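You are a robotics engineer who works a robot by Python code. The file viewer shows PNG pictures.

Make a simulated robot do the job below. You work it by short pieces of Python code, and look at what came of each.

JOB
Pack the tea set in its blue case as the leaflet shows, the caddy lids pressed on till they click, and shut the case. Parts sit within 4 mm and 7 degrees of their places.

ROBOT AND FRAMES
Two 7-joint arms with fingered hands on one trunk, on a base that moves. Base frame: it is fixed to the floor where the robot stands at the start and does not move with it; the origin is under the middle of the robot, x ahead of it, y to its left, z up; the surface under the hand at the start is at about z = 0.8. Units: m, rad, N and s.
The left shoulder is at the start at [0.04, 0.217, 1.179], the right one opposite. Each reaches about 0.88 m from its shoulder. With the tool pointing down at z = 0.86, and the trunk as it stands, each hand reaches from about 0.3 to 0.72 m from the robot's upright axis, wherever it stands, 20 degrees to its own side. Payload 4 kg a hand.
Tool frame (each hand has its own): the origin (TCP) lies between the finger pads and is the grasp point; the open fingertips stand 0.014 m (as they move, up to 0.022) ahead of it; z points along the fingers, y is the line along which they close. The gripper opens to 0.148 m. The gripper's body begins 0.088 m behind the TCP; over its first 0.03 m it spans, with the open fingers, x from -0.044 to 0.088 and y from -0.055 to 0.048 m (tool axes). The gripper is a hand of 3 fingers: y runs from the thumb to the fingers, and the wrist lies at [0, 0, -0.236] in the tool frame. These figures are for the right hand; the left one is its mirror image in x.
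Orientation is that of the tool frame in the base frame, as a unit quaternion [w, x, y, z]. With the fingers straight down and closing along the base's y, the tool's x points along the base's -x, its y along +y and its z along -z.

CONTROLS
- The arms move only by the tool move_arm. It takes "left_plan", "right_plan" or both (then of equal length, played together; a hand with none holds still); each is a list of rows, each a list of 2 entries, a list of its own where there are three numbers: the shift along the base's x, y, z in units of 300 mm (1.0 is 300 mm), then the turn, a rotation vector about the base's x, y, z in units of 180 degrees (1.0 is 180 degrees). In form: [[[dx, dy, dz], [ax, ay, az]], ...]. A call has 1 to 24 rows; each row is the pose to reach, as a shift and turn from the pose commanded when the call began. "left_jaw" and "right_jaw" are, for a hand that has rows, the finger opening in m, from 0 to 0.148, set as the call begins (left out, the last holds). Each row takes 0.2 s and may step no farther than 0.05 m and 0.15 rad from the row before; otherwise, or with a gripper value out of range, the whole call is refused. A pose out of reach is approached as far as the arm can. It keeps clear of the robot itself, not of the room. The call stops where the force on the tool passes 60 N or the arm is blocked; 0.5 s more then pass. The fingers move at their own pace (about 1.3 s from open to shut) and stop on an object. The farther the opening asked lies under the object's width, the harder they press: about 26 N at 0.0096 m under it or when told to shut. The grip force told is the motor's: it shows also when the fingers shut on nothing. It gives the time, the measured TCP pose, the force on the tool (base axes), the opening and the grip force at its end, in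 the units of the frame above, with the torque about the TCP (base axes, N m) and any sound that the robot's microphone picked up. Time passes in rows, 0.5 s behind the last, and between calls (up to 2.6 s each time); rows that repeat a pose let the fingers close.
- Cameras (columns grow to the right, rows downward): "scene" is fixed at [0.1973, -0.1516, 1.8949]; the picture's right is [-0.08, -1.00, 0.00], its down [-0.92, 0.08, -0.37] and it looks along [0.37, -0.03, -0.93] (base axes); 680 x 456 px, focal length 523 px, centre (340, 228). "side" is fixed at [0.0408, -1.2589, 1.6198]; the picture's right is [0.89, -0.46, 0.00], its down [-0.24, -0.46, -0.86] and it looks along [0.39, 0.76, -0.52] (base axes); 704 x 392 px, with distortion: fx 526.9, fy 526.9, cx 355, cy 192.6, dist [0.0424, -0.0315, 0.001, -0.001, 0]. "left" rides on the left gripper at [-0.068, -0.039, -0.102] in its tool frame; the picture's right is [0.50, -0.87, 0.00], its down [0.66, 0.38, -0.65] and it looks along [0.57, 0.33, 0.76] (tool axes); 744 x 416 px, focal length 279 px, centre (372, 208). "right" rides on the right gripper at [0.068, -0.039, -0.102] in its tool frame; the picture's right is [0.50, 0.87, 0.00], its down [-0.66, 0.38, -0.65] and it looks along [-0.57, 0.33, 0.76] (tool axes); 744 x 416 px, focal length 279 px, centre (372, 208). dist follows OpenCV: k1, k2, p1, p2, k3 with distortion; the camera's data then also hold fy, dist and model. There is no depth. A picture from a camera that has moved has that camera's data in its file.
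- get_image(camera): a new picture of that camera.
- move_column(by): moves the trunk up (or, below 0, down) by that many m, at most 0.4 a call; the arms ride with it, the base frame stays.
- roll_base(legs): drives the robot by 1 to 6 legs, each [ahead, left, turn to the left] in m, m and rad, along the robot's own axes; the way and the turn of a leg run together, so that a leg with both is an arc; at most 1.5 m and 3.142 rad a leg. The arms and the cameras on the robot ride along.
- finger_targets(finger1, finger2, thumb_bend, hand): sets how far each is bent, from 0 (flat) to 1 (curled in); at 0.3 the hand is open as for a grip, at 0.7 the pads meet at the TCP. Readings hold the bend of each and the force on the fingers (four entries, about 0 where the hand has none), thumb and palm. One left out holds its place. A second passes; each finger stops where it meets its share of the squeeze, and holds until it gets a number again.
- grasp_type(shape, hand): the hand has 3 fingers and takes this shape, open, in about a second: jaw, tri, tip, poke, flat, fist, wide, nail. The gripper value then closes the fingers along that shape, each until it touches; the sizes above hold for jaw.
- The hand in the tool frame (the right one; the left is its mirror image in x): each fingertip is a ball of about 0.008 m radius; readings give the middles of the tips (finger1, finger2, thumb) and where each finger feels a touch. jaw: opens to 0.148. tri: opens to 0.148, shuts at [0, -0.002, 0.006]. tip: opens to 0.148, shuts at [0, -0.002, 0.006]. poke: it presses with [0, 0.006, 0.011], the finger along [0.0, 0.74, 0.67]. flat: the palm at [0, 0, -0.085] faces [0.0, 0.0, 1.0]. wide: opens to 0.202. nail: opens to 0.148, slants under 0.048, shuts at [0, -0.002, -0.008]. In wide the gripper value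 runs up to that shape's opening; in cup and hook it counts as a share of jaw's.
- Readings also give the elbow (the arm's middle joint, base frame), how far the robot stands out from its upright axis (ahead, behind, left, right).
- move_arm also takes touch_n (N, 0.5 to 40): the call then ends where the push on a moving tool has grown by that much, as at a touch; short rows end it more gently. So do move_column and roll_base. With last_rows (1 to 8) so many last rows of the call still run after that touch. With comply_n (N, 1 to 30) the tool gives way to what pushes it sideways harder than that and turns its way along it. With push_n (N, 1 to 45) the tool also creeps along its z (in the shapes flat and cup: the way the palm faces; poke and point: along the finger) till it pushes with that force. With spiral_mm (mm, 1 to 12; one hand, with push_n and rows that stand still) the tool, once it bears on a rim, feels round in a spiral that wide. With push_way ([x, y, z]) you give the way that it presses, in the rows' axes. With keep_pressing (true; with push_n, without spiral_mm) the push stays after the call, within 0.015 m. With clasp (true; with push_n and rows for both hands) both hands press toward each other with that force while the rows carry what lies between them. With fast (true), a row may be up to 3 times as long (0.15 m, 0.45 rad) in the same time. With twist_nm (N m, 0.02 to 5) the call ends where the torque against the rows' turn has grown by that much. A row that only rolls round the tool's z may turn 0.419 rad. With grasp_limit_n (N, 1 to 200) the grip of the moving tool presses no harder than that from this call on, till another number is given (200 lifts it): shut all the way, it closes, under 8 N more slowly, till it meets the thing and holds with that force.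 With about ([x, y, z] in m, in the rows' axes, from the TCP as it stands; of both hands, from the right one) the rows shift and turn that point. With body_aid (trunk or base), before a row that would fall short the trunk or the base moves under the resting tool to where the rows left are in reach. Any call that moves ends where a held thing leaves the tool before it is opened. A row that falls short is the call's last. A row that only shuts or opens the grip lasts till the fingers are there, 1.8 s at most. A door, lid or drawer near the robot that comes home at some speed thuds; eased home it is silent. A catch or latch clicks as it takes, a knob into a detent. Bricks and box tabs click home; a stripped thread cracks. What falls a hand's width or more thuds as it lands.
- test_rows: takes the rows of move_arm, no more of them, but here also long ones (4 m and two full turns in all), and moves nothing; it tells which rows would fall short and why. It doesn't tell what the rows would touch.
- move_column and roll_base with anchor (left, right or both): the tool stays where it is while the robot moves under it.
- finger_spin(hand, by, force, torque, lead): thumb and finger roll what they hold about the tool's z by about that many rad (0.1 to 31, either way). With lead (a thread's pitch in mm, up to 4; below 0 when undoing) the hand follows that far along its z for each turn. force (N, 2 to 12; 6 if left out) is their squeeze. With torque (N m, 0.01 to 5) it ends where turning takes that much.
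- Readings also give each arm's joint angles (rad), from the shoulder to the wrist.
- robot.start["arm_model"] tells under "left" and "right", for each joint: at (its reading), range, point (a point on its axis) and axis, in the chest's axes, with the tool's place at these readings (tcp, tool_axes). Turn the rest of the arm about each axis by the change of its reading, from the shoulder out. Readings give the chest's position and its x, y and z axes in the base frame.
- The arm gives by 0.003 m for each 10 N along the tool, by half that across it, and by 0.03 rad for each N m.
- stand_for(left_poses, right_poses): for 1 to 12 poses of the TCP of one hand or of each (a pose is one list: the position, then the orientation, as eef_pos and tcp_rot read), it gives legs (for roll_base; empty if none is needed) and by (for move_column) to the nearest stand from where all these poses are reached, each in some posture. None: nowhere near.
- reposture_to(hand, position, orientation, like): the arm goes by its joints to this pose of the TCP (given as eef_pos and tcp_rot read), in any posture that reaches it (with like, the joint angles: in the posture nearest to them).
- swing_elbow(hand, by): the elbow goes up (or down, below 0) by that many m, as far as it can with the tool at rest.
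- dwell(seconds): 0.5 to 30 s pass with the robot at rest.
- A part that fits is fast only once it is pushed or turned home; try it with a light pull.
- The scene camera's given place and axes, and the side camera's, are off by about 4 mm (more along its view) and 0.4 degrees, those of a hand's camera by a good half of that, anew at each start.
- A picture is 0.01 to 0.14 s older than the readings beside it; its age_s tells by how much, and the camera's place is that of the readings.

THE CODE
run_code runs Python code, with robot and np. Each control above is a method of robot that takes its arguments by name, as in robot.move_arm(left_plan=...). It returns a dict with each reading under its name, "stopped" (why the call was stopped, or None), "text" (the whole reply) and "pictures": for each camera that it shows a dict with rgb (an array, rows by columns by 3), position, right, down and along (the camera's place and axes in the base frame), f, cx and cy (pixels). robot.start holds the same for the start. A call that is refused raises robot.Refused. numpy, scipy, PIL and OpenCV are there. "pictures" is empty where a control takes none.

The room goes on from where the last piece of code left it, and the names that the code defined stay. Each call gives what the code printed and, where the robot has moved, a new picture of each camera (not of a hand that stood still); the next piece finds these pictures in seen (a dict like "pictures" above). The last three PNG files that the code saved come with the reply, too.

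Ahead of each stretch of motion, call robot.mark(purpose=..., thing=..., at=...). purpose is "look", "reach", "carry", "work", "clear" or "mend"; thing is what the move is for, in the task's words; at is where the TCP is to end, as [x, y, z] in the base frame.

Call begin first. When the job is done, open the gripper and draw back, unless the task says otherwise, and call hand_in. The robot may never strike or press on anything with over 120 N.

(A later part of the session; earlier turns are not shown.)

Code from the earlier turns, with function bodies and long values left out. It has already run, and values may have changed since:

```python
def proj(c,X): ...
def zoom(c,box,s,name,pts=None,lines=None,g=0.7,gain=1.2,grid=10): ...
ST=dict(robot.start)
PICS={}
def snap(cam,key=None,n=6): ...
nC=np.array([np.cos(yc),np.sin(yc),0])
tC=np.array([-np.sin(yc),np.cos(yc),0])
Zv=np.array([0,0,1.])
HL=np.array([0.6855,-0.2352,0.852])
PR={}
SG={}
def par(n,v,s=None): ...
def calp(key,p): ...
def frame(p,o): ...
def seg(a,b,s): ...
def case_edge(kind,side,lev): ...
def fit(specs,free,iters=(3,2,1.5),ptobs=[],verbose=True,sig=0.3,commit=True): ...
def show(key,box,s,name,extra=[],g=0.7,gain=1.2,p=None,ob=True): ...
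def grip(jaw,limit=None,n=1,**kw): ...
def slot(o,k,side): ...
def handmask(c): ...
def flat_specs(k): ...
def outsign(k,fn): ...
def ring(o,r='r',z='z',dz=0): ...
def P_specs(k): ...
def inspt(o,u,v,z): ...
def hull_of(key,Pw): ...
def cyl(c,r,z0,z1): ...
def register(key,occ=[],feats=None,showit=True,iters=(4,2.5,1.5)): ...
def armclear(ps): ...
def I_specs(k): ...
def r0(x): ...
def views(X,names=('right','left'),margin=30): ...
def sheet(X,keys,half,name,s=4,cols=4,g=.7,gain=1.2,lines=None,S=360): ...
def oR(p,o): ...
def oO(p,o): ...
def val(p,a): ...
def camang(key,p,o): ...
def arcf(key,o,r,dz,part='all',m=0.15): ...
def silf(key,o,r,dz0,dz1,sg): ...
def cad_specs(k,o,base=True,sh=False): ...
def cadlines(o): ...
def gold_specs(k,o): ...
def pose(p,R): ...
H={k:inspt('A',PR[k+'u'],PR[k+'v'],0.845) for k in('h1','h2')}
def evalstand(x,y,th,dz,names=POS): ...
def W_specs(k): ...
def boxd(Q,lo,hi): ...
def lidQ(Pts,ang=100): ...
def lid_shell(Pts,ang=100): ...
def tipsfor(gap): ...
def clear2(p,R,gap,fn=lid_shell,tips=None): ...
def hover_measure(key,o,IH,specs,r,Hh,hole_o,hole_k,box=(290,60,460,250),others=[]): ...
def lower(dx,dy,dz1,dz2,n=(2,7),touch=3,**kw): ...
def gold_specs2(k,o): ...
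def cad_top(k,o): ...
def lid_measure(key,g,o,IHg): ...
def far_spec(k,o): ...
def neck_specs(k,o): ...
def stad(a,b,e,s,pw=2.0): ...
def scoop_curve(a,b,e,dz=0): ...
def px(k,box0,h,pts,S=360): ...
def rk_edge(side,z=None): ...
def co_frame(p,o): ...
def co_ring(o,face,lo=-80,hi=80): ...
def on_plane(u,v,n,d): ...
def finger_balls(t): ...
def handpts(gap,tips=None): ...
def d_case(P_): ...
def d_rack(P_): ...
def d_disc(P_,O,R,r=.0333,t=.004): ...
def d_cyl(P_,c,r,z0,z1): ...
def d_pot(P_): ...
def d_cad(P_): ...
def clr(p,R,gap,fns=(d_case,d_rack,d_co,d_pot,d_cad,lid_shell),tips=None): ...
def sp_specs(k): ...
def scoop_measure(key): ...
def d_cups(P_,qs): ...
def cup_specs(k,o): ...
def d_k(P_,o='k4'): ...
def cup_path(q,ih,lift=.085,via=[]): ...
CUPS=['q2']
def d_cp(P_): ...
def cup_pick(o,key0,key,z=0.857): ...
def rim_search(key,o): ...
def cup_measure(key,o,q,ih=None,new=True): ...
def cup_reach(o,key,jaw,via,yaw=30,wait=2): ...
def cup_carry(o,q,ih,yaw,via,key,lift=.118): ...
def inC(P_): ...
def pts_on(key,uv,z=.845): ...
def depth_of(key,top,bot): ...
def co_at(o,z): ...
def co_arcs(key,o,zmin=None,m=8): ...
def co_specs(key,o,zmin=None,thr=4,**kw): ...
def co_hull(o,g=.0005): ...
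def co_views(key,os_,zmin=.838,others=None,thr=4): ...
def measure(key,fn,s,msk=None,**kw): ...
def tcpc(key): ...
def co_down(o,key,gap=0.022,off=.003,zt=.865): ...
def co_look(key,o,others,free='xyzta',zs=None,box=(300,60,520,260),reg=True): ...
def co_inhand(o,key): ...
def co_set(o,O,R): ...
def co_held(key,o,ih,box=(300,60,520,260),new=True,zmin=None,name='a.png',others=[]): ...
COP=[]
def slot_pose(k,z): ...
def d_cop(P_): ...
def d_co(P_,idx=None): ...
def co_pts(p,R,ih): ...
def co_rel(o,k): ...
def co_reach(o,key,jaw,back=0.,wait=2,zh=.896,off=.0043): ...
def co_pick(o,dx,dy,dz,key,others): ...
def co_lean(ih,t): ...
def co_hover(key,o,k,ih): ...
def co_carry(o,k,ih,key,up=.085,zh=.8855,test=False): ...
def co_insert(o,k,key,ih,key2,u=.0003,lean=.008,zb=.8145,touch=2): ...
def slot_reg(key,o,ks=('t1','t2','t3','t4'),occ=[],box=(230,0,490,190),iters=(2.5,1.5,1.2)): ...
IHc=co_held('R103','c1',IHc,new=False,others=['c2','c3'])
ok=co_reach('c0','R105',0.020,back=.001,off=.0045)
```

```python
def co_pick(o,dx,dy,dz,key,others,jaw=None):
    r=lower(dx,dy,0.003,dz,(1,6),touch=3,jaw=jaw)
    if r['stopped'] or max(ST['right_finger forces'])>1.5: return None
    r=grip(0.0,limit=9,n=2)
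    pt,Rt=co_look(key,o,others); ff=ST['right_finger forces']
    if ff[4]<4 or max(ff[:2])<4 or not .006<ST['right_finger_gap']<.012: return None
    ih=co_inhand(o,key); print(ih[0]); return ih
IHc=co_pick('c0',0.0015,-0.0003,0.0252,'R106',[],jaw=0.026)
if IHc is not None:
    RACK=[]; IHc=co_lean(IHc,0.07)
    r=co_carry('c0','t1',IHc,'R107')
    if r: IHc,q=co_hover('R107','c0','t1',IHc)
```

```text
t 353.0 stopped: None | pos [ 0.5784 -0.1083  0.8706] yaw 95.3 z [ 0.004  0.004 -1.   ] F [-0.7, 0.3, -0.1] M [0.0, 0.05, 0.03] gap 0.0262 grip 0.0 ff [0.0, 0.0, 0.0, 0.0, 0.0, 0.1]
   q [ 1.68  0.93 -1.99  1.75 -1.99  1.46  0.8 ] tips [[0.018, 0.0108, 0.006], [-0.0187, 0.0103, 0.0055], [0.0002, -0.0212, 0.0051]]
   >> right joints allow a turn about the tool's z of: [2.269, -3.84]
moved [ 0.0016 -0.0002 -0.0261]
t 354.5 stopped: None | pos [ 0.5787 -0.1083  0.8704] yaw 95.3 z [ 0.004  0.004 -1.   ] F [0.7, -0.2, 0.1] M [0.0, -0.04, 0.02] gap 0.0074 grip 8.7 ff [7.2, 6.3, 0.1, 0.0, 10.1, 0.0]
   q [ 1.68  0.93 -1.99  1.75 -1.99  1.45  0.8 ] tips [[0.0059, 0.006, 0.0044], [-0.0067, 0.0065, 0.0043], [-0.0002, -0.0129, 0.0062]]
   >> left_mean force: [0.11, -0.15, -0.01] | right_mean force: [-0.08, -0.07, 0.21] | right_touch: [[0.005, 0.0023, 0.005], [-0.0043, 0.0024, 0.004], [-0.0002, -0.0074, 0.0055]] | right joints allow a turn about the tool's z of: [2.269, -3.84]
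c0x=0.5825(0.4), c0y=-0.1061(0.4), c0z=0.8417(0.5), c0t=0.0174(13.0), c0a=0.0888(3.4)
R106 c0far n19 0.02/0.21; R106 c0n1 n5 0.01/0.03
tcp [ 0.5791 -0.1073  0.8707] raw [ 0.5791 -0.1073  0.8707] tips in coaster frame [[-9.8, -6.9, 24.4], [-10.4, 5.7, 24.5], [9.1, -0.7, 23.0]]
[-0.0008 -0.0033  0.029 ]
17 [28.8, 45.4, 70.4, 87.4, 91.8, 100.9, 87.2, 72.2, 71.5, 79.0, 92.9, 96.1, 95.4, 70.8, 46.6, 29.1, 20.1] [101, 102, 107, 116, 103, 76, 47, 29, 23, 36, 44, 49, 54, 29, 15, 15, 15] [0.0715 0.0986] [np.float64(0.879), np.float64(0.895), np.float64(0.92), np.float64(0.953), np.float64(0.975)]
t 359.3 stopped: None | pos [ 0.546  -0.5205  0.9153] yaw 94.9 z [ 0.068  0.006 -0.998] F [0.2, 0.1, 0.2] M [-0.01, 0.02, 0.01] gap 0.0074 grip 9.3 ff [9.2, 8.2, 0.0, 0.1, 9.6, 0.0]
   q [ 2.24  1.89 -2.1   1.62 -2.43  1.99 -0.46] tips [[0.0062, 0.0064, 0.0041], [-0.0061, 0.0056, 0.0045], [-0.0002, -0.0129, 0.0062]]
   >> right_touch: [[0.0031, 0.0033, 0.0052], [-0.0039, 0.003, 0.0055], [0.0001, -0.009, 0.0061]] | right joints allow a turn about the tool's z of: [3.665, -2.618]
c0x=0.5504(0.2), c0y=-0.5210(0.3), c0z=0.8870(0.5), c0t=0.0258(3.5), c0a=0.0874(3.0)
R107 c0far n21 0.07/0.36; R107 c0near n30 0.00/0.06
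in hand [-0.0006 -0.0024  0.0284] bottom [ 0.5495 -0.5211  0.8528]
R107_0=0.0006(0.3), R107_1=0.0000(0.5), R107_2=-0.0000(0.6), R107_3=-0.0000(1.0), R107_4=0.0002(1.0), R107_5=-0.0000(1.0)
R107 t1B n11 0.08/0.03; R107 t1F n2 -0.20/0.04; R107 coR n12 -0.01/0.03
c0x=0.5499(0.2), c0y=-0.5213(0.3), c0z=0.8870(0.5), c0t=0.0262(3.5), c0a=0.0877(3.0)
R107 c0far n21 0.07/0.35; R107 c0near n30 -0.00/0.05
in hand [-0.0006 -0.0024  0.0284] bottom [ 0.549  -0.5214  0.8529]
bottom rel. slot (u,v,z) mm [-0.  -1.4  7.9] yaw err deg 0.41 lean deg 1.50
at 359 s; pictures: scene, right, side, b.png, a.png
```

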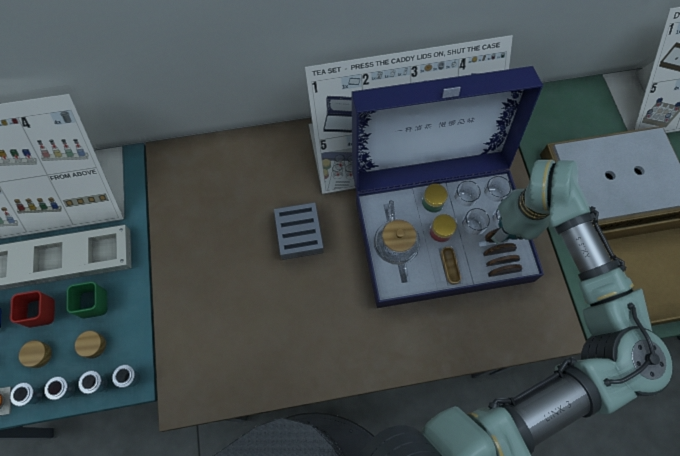

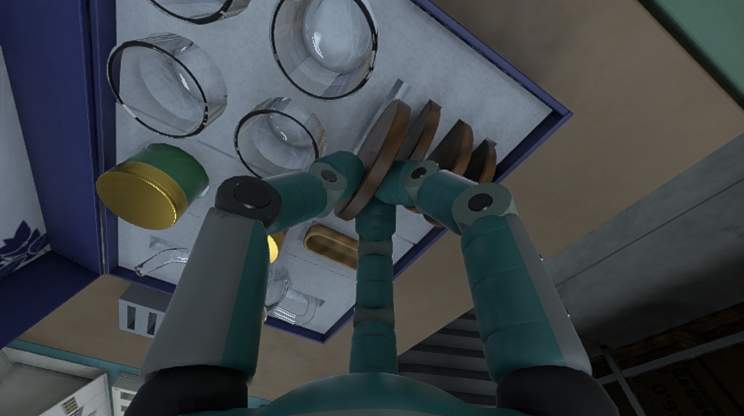

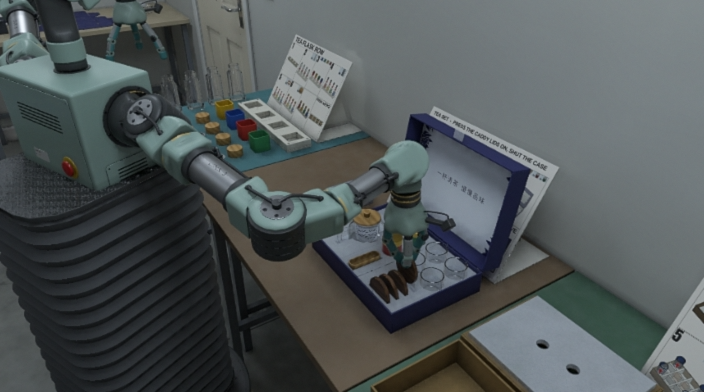

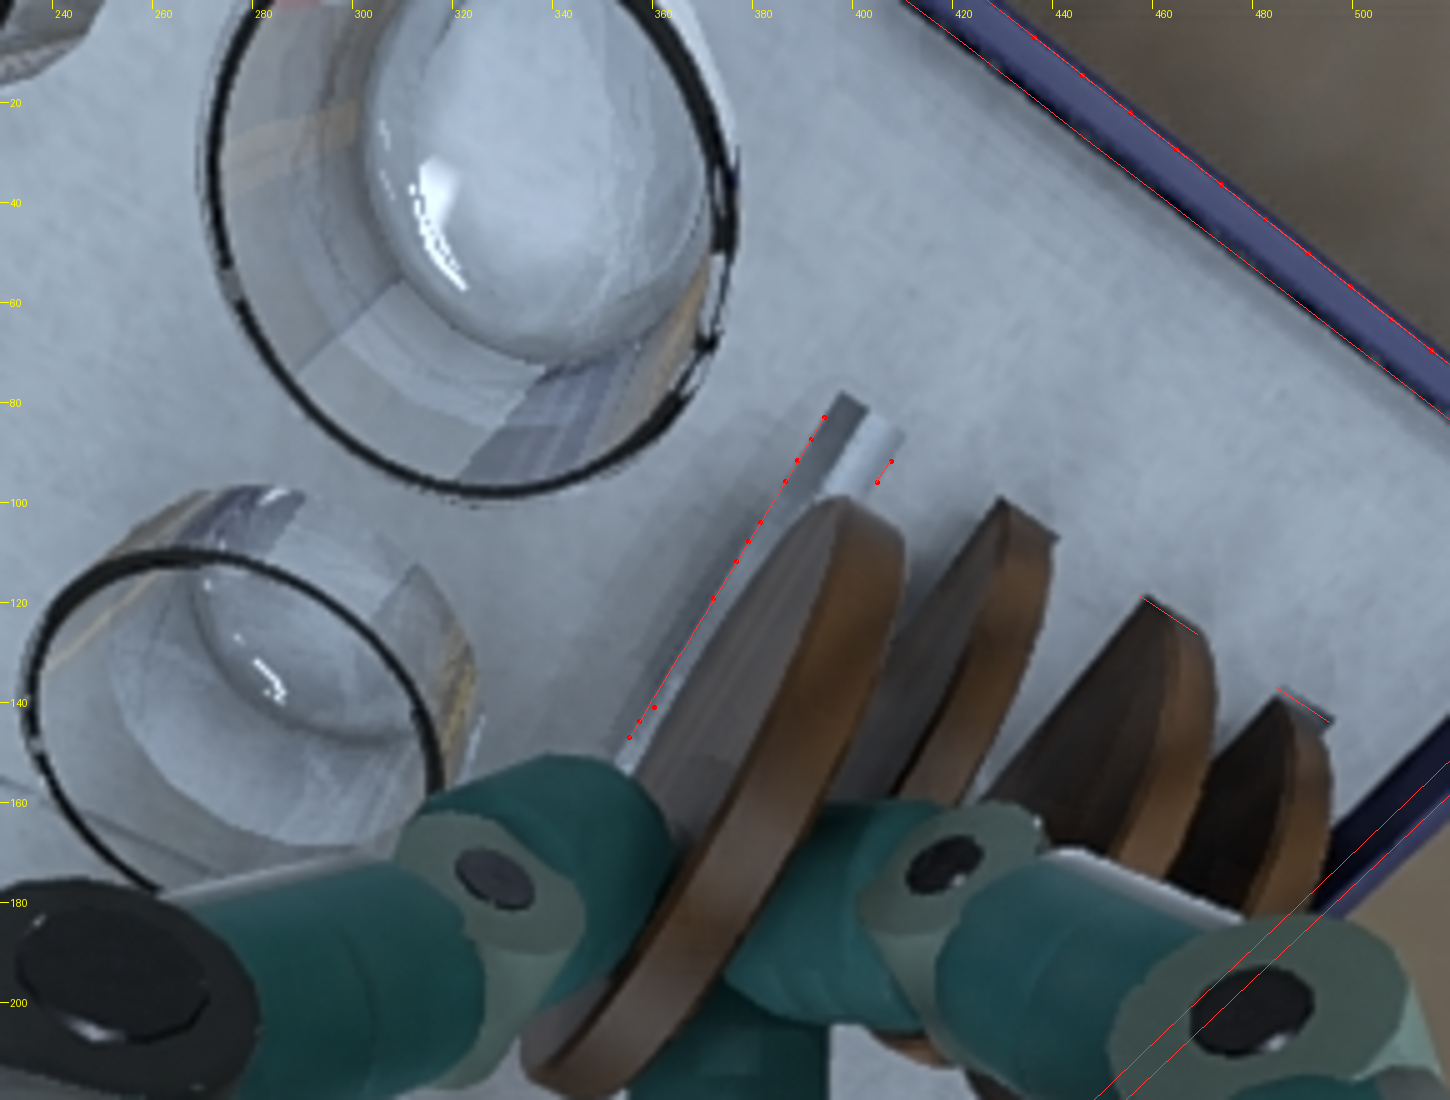

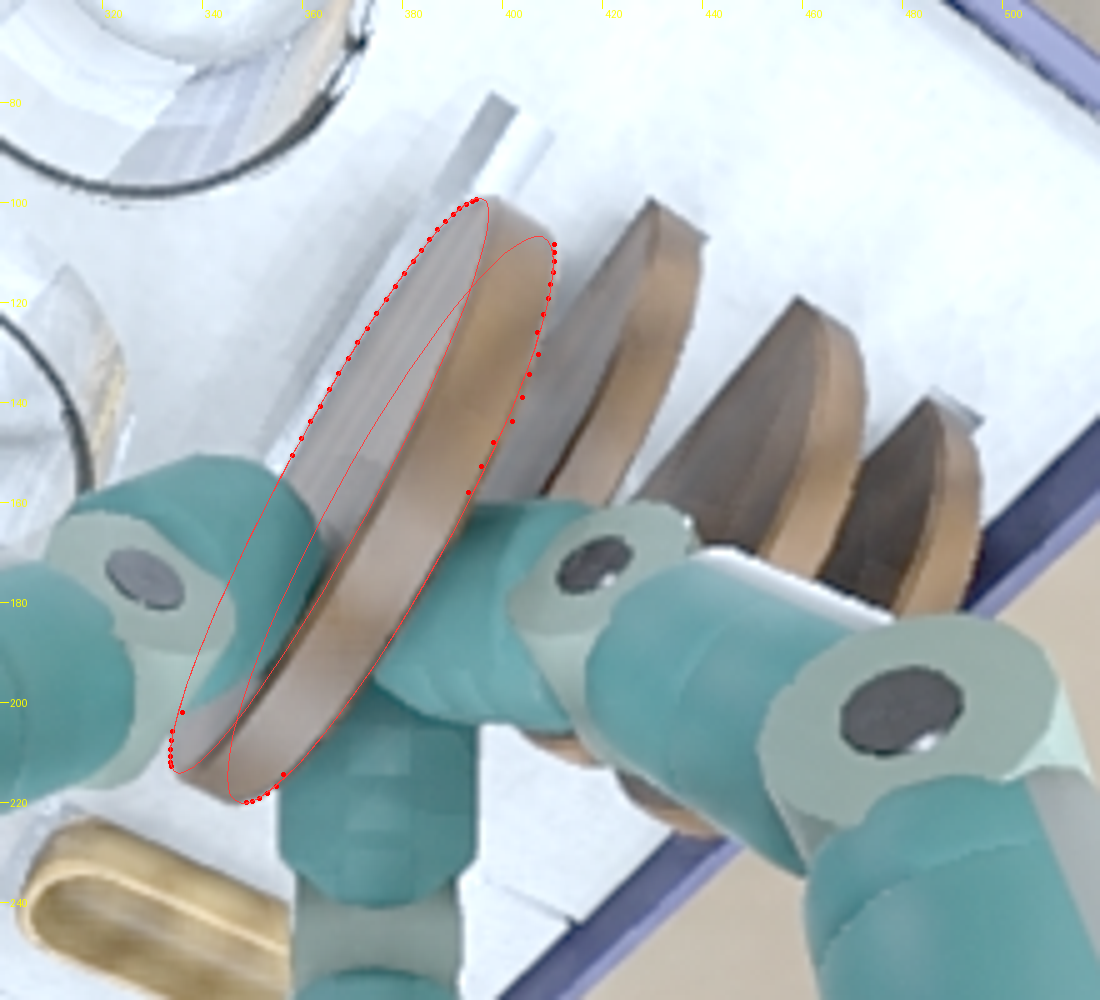

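```python
r,ih2=co_insert('c0','t1','R107',IHc,'R108',u=0.0,lean=.012,zb=.8148)
zoom(PICS['R108'],(200,0,600,300),4,'b.png',g=.9,gain=1.3,grid=20,lines=[proj(calp('R108',PR),slot('C',k,sd)(PR,np.linspace(0,1,2))) for k in('t1','t2','t3','t4') for sd in 'R'])
```

```text
[array([-0.001 ,  0.0014, -0.0021]), array([-0.001 ,  0.0014, -0.0119]), array([-0.001 ,  0.0014, -0.0381])] [ 0.0012 -0.0141 -0.0071]
t 362.0 stopped: stopped in row 9 (right hand): the force on the tool changed by as much as was asked; the commanded pose now lies on the row's line, as far along as the tool got | pos [ 0.5443 -0.5199  0.8802] yaw 94.4 z [ 0.08   0.01  -0.997] F [1.8, -0.9, -0.6] M [0.0, -0.01, 0.02] gap 0.0075 grip 9.1 ff [11.1, 8.4, 0.0, 0.1, 10.6, 0.0]
   q [ 2.22  1.9  -2.18  1.62 -2.36  1.83 -0.37] tips [[0.0062, 0.0064, 0.0041], [-0.0061, 0.0056, 0.0045], [-0.0002, -0.0129, 0.0062]]
   >> right_touch: [[0.0036, 0.0036, 0.0053], [-0.0037, 0.0032, 0.0049], [0.0002, -0.008, 0.006]] | right joints allow a turn about the tool's z of: [3.665, -2.793] | stopped in row 9 (right hand): the force on the tool changed by as much as was asked; the commanded pose now lies on the row's line, as far along as the tool got
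c0x=0.5488(0.4), c0y=-0.5193(0.6), c0z=0.8505(0.7), c0t=0.0020(12.1), c0a=0.0803(3.6)
R108 c0far n19 0.01/0.08; R108 c0n1 n5 -0.00/0.03
in hand [ 0.0001 -0.0029  0.0278] bottom [ 0.5488 -0.5193  0.8163]
bottom rel. slot (u,v,z) mm [ -0.1   0.7 -28.7] yaw err deg -0.02 lean deg 0.11
at 362 s; pictures: scene, right, side, a.png, b.png
```

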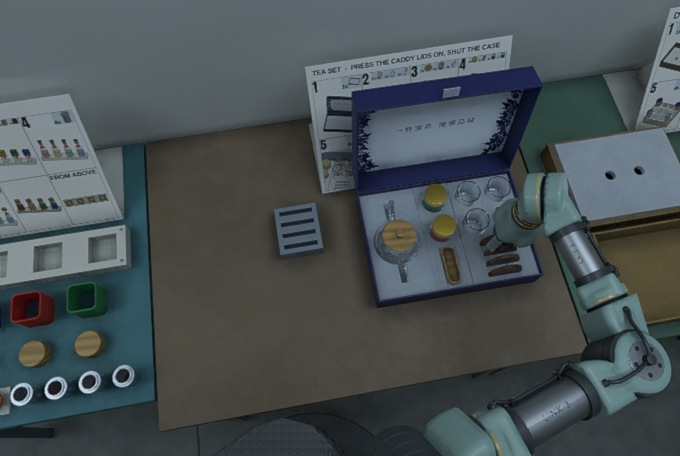

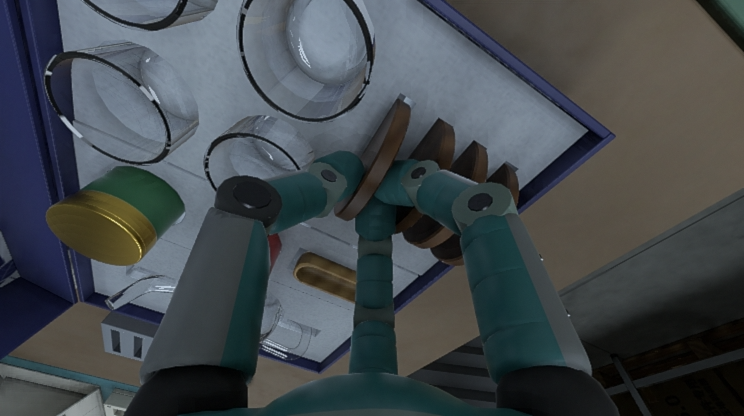

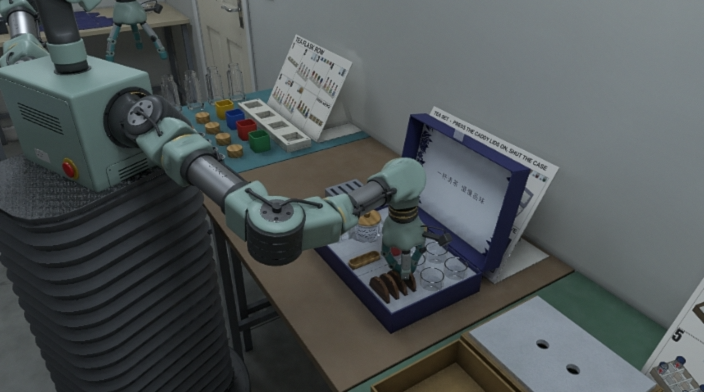

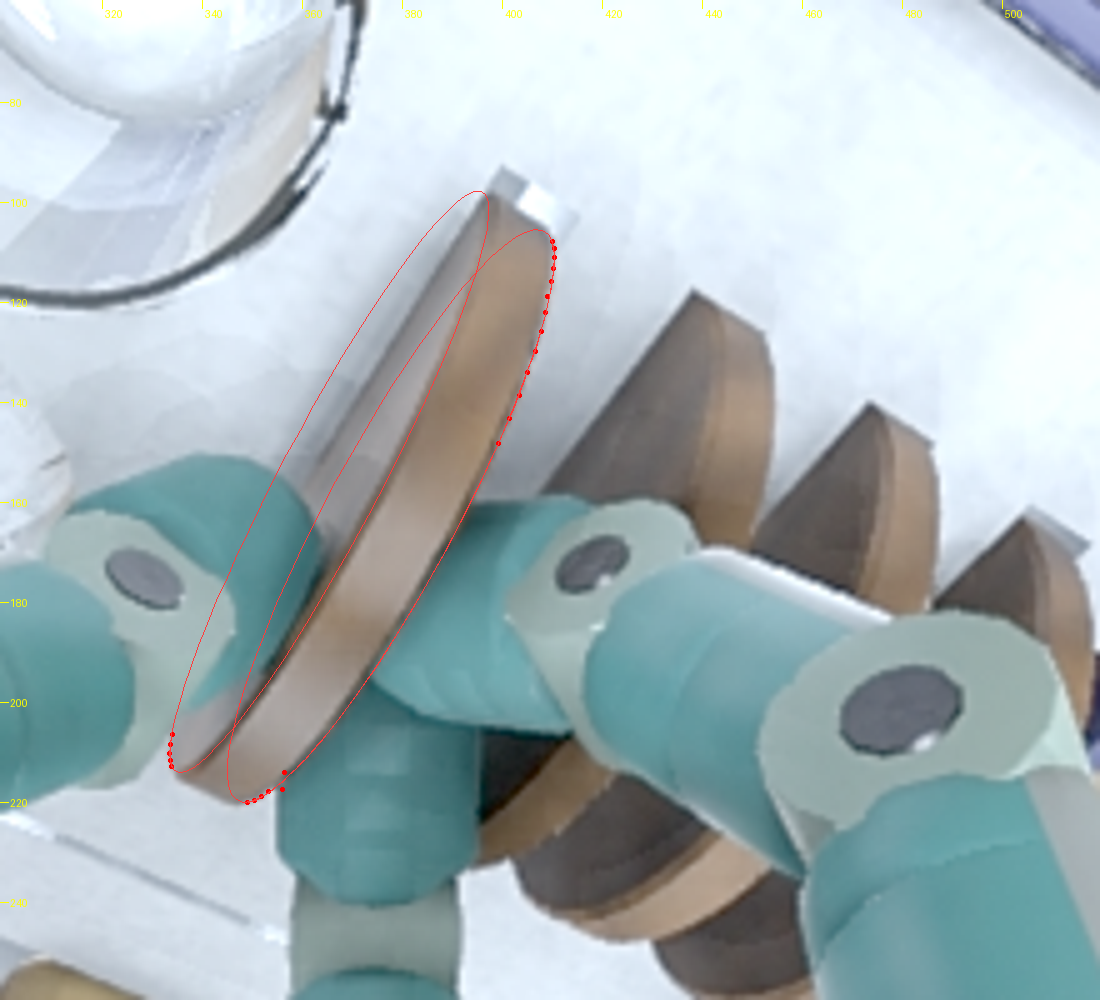

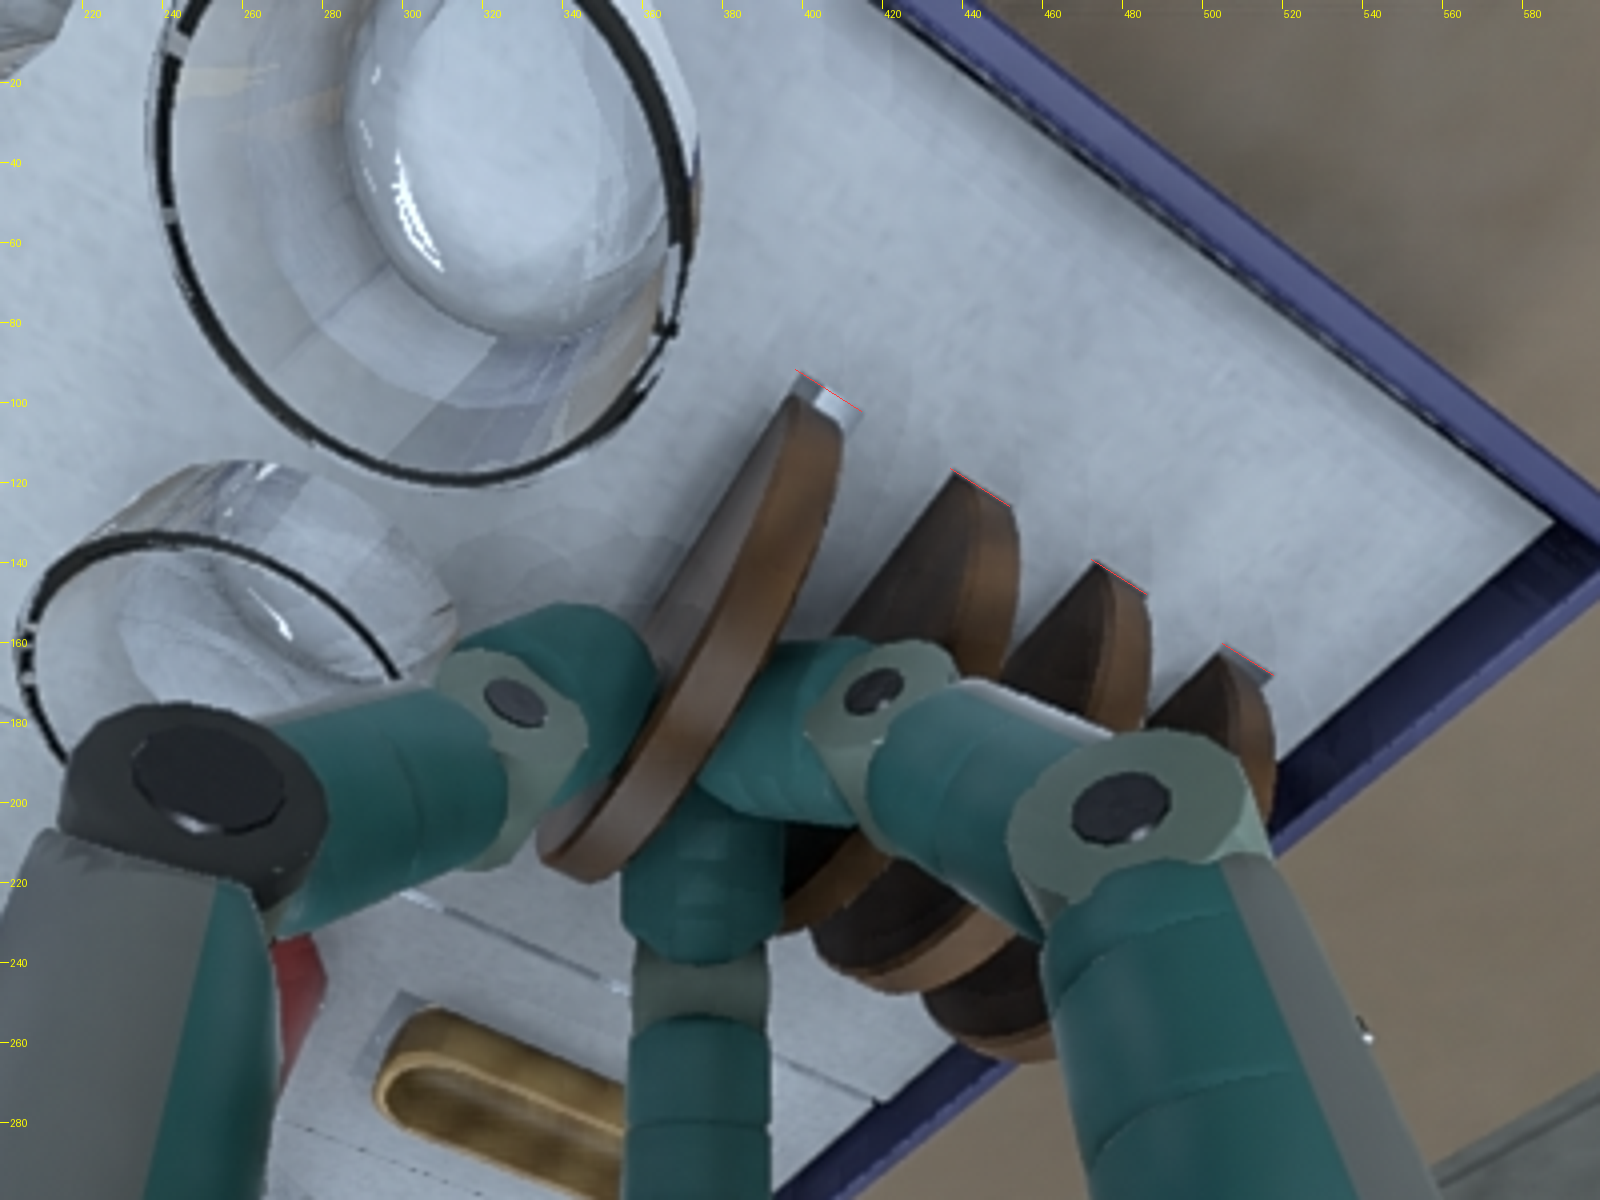

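```python
def lidP(a,b,v,ang=100):
    an=np.radians(ang); e1=-nC*np.cos(an)+Zv*np.sin(an); e2=nC*np.sin(an)+Zv*np.cos(an); return HL-tC*(.174-v)+e1*a+e2*b
XT=lidP(.26,.01,0); print(XT,HL,nC,tC); vs=views(XT,margin=5); print(vs)
print({k:round(float(PR[k]),4) for k in PR if k[0] in 'lL' or k in('cW','cL','cw','cz','cf','cx','cy','ca')})
ks=['S84','D84']+[v[0] for v in sorted(vs,key=lambda v:v[3])[:6]]
sheet(XT,ks,0.06,'a.png',cols=4,S=450,g=.7,gain=1.3)
zoom(PICS['S84'],(340,55,560,200),7,'b.png',grid=20); zoom(PICS['D84'],(385,100,545,290),6,'c.png',grid=20)
```

```text
[ 0.7537 -0.4045  1.1063] [ 0.6855 -0.2352  0.852 ] [0.9971 0.0767 0.    ] [-0.0767  0.9971  0.    ]
[('R0', 180, 363, np.float64(0.339)), ('R3', 320, 310, np.float64(0.112))]
{'left0': -0.0016, 'left1': 0.0006, 'left2': -0.0041, 'left3': -0.0019, 'left4': -0.0011, 'left5': 0.0016, 'cx': 0.5756, 'cy': -0.4182, 'ca': 0.0802, 'cW': 0.24, 'cL': 0.3404, 'cw': 0.0039, 'cz': 0.8537, 'cf': 0.8052, 'L0_0': -0.0001, 'L0_1': -0.0002, 'L0_2': -0.0001, 'L0_3': 0.0003, 'L0_4': -0.0001, 'L0_5': -0.0, 'L1_0': 0.0, 'L1_1': 0.0002, 'L1_2': 0.0, 'L1_3': -0.0004, 'L1_4': 0.0001, 'L1_5': 0.0001, 'lTLb_x': 0.7812, 'lTLb_y': -0.2283, 'lTLb_z': 1.0895, 'lTLf_x': 0.7285, 'lTLf_y': -0.2328, 'lTLf_z': 1.0992, 'lTRf_x': 0.7582, 'lTRf_y': -0.5783, 'lTRf_z': 1.0978, 'lfBL_x': 0.7145, 'lfBL_y': -0.1596, 'lfBL_z': 0.8033}
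at 362 s; pictures: a.png, b.png, c.png
```

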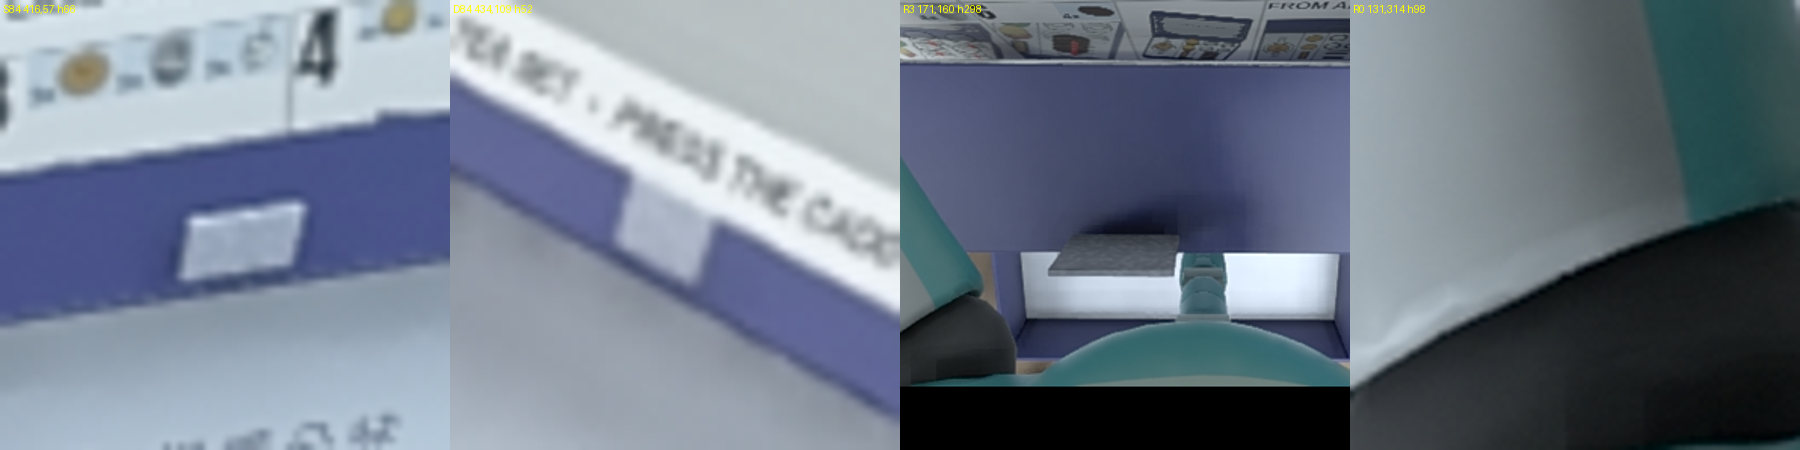

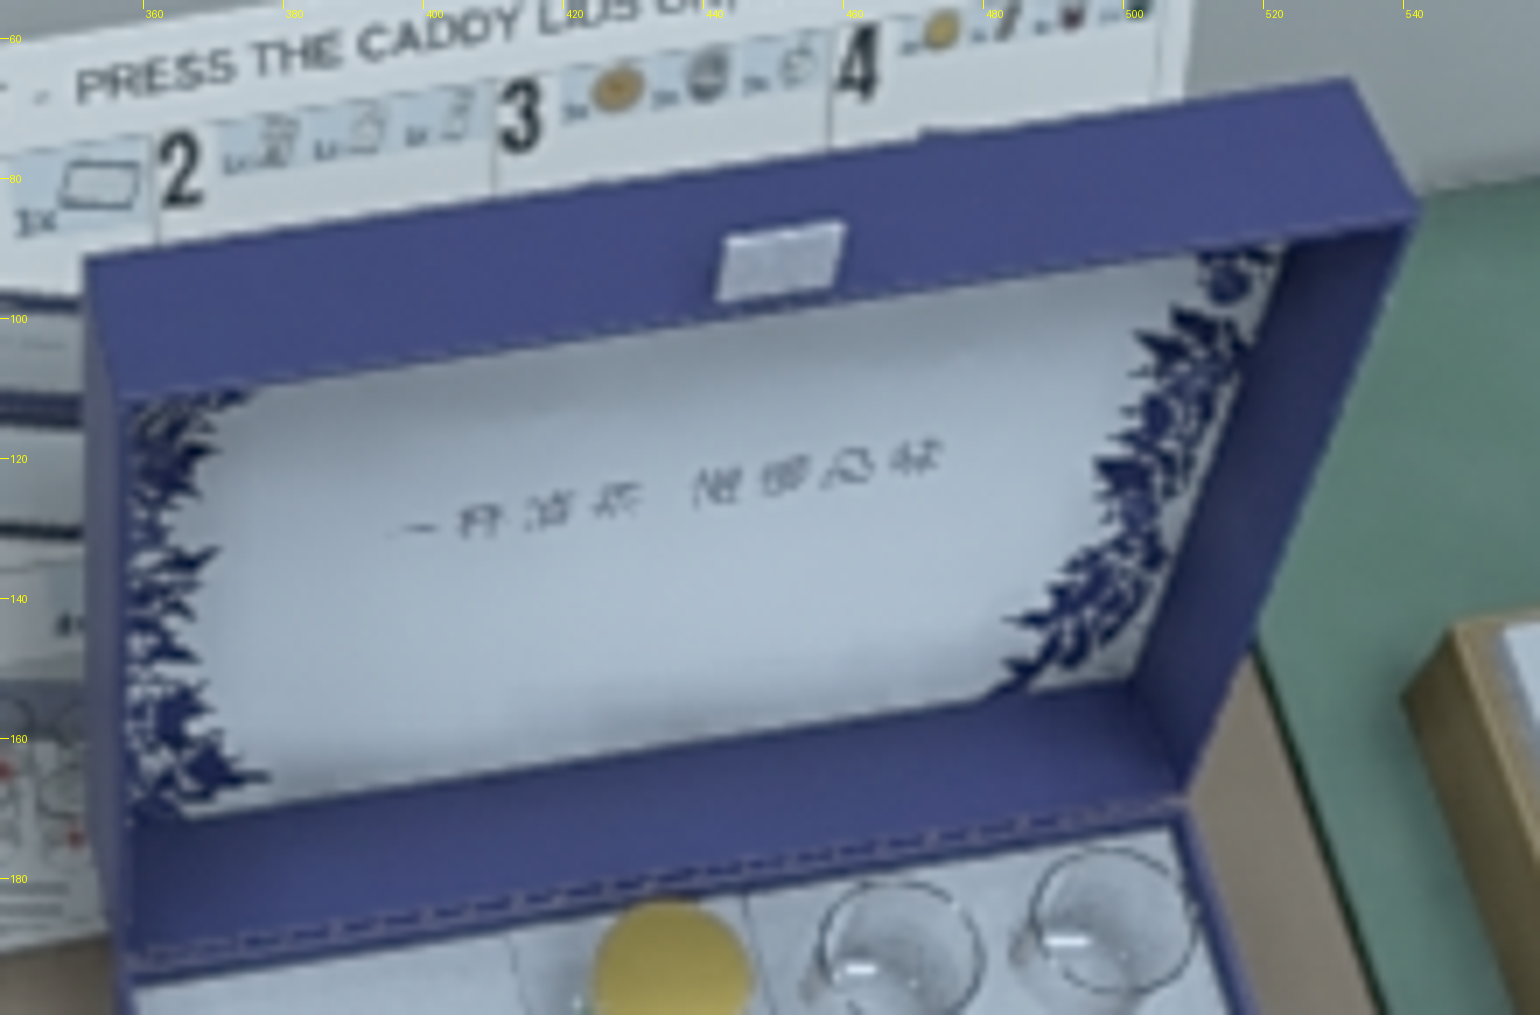

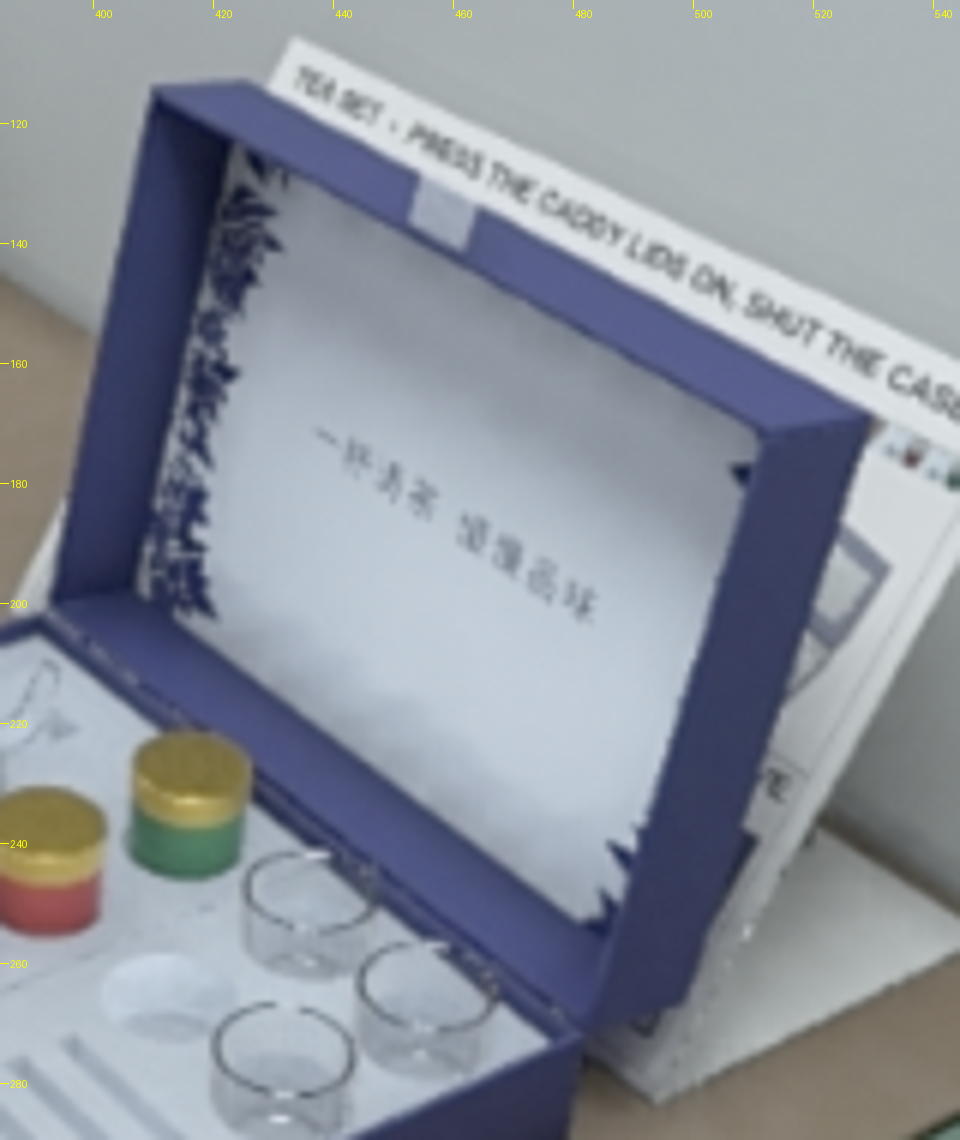

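```python
zoom(PICS['R3'],(250,290,390,360),11,'a.png',grid=10); zoom(PICS['R3'],(0,0,744,416),2,'b.png',grid=20)
print(PICS['R3']['position'],[PR.get('R3_%d'%i) for i in range(6)])
```

```text
[ 0.8173 -0.4191  1.2053] [0.0, 0.0, 0.0, 0.0, 0.0, 0.0]
at 362 s; pictures: a.png, b.png
```

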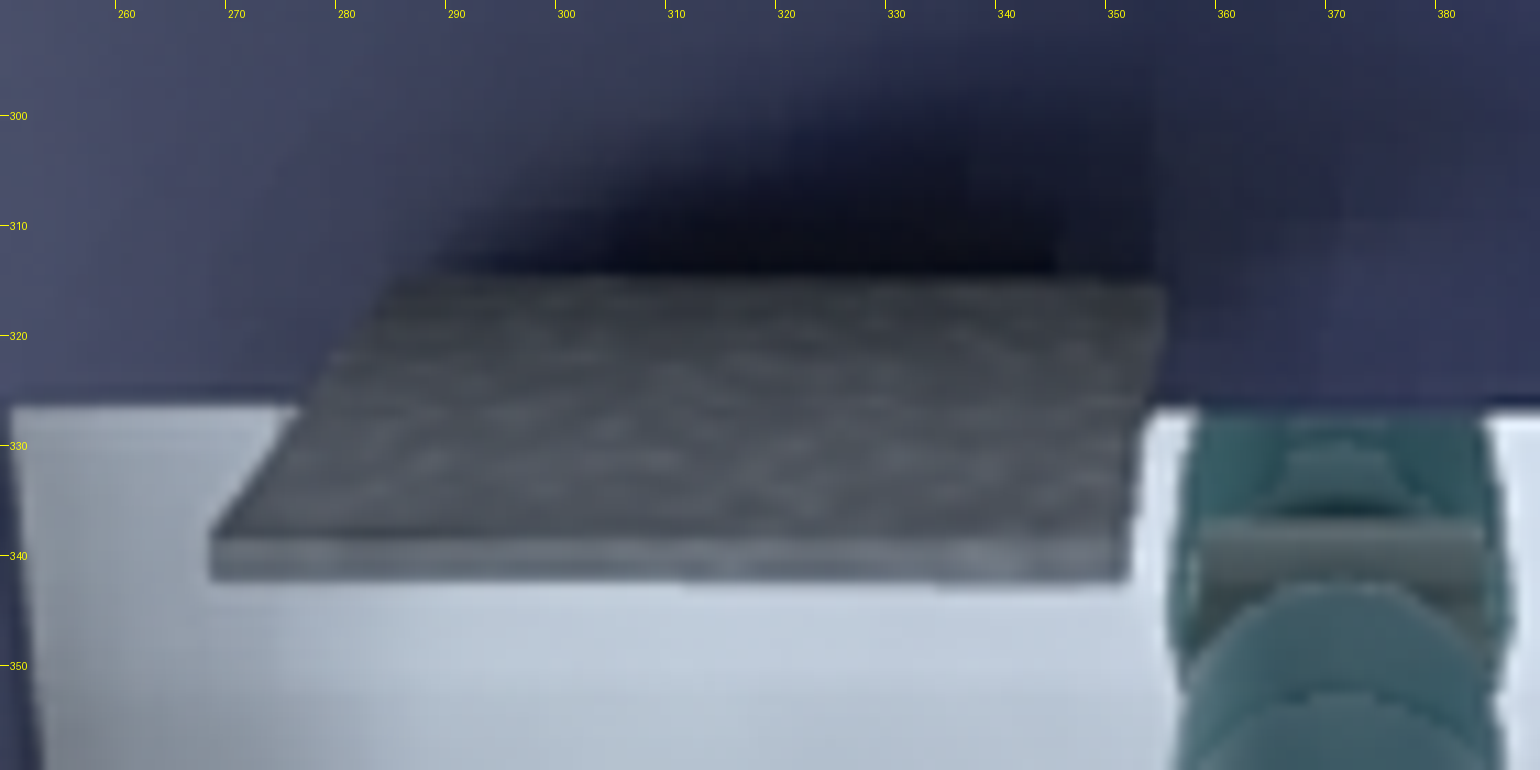

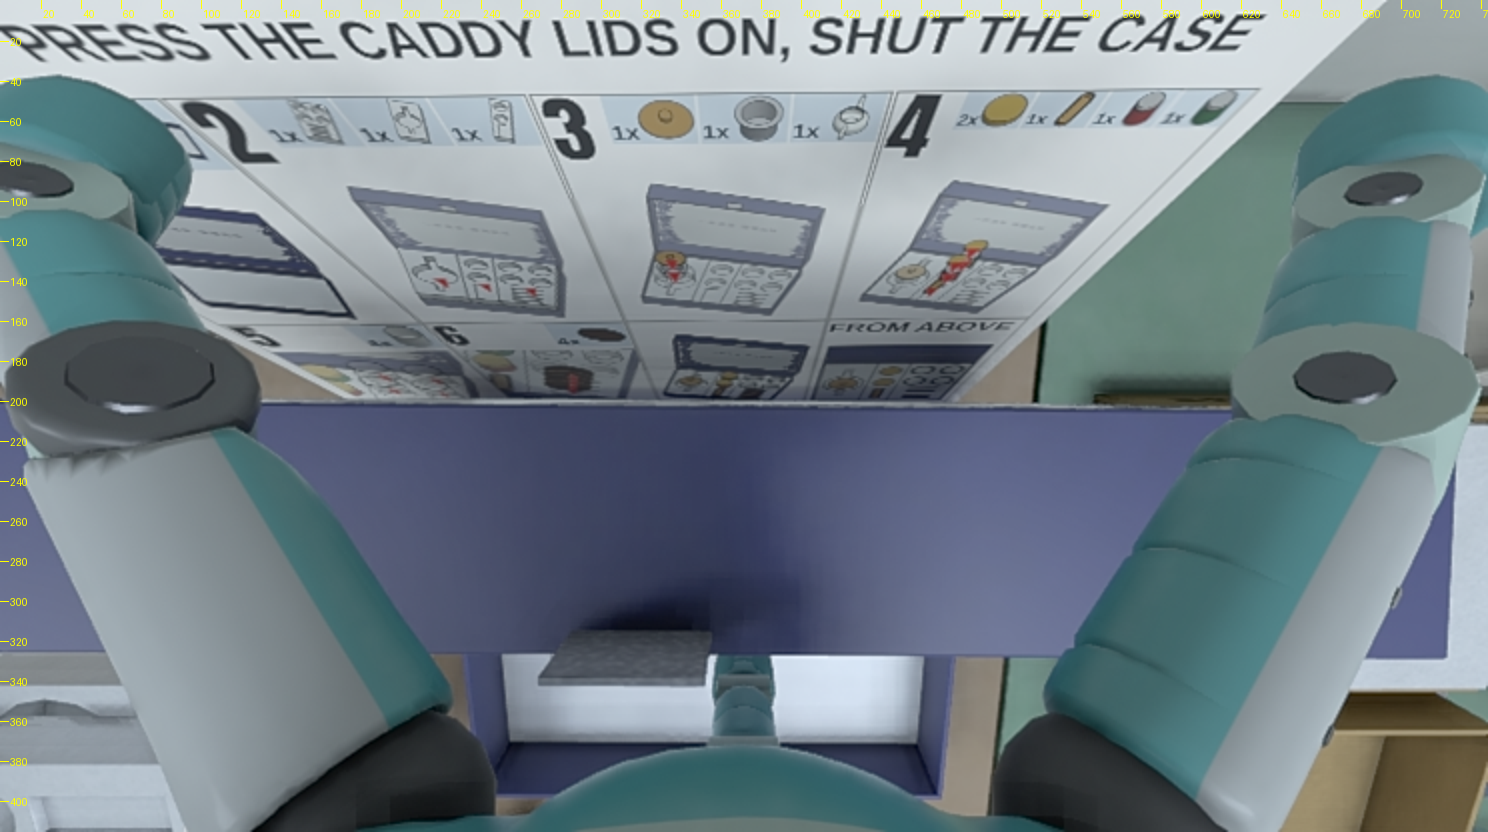

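```python
for n,v,s_ in [('Hu',.124,.002),('Hz',.854,.002),('Ha',np.radians(100),.03),('HLn',.25,.004),('HD',.053,.004),('HW',.174,.002),('Hv',0,.002),('Tb',.006,.005),('Tt',.002,.001),('Tl',.022,.005),('Tw',.015,.003)]: par(n,v,s_)
def LP(p,a,b,v,ang=None):
    an=p['Ha'] if ang is None else np.radians(ang); O,n,t=frame(p,'c'); e1=-n*np.cos(an)+Zv*np.sin(an); e2=n*np.sin(an)+Zv*np.cos(an)
    return O+n*p['Hu']+Zv*p['Hz']+t*(v+p['Hv'])+e1*a+e2*b
cor=lambda a,b,v: (lambda p: LP(p,p['HLn']*a,p['HD']*b,p['HW']*v))
tab=lambda a,b,v: (lambda p: LP(p,p['HLn']+p['Tl']*a,p['Tb']+p['Tt']*b,p['Tw']*v))
po=[('S84',cor(1,1,1),351.5,91.2,.5),('S84',cor(1,0,1),356.6,111.6,1.),('S84',cor(1,1,-1),532.4,65.5,.5),('S84',cor(1,0,-1),542.4,84.2,.5),('S84',tab(0,0,1),441.8,97.6,.4),('S84',tab(0,0,-1),458.9,95.5,.4),('S84',tab(1,1,1),442.8,88.1,.4),('S84',tab(1,1,-1),460.4,85.9,.4),('S84',cor(0,0,-1),509.1,168.4,.8),
('D84',cor(1,0,1),409.8,114.2,.5),('D84',cor(1,1,1),425.3,112.8,.7),('D84',cor(1,0,-1),511.5,172.3,.6),('D84',cor(1,1,-1),530.3,168.3,.7),('D84',tab(0,0,1),452.5,135.8,.4),('D84',tab(0,0,-1),462.3,141.5,.4),('D84',tab(1,0,1),454.3,128.2,.7),('D84',cor(0,0,-1),481.2,271.7,.8),('D84',cor(0,0,1),392.8,200.3,.8),
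('R3',tab(0,1,1),285,314.7,.7),('R3',tab(0,1,-1),355.5,315.3,.7),('R3',tab(1,1,1),268.7,338.3,.5),('R3',tab(1,1,-1),352.3,338.7,.5),('R3',tab(1,0,1),268.5,342.3,.5),('R3',tab(1,0,-1),352,342.6,.5),('R3',cor(1,0,-1),723,328,1.)]
for i in range(6): SG['R3_%d'%i]=(0,.0012 if i<3 else .002)
edge=lambda b: (lambda p,s: seg(cor(1,b,.25)(p),cor(1,b,-.35)(p),s))
fit([('R3','rim',edge(0),np.linspace(0,1,30),dict(thr=8))],['Hu','Hz','Ha','HLn','HD','HW','Hv','Tb','Tt','Tl','Tw']+['R3_%d'%i for i in range(6)],iters=(1e-3+4,3),ptobs=po,verbose=3)
print([(k,(proj(calp(k,PR),f(PR))[0]-[u,v]).round(1).tolist()) for k,f,u,v,s_ in po]); print(np.degrees(PR['Ha']),tab(0,.5,0)(PR),tab(1,.5,0)(PR))
```

```text
Hu=0.1240(1.0), Hz=0.8556(1.2), Ha=1.7467(4.6), HLn=0.2487(1.2), HD=0.0517(0.9), HW=0.1730(0.4), Hv=-0.0004(0.3), Tb=0.0038(0.2), Tt=0.0015(0.2), Tl=0.0202(0.4), Tw=0.0149(0.1), R3_0=0.0009(0.4), R3_1=-0.0004(0.5), R3_2=0.0003(0.5), R3_3=0.0002(2.0), R3_4=-0.0007(1.8), R3_5=0.0002(1.3)
R3 rim n12 -0.02/0.01
[('S84', [-0.0, -0.0]), ('S84', [-0.0, -0.1]), ('S84', [0.1, -0.0]), ('S84', [0.2, 0.4]), ('S84', [0.3, -0.0]), ('S84', [-0.8, -0.2]), ('S84', [0.7, 0.5]), ('S84', [-0.7, 0.4]), ('S84', [-0.1, 0.3]), ('D84', [0.1, -0.6]), ('D84', [0.3, -0.1]), ('D84', [1.7, -1.8]), ('D84', [-0.2, -0.3]), ('D84', [0.4, 0.7]), ('D84', [-0.6, -0.2]), ('D84', [0.6, -0.0]), ('D84', [0.9, -0.0]), ('D84', [-0.8, 0.8]), ('R3', [0.6, -0.0]), ('R3', [0.0, -0.3]), ('R3', [-0.4, -0.0]), ('R3', [0.1, -0.1]), ('R3', [-0.2, 0.0]), ('R3', [0.4, 0.1]), ('R3', [-0.6, 0.8])]
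100.08040156813877 [ 0.747  -0.4047  1.0997] [ 0.7505 -0.4045  1.1197]
at 362 s; pictures: none, as the robot has not moved
```

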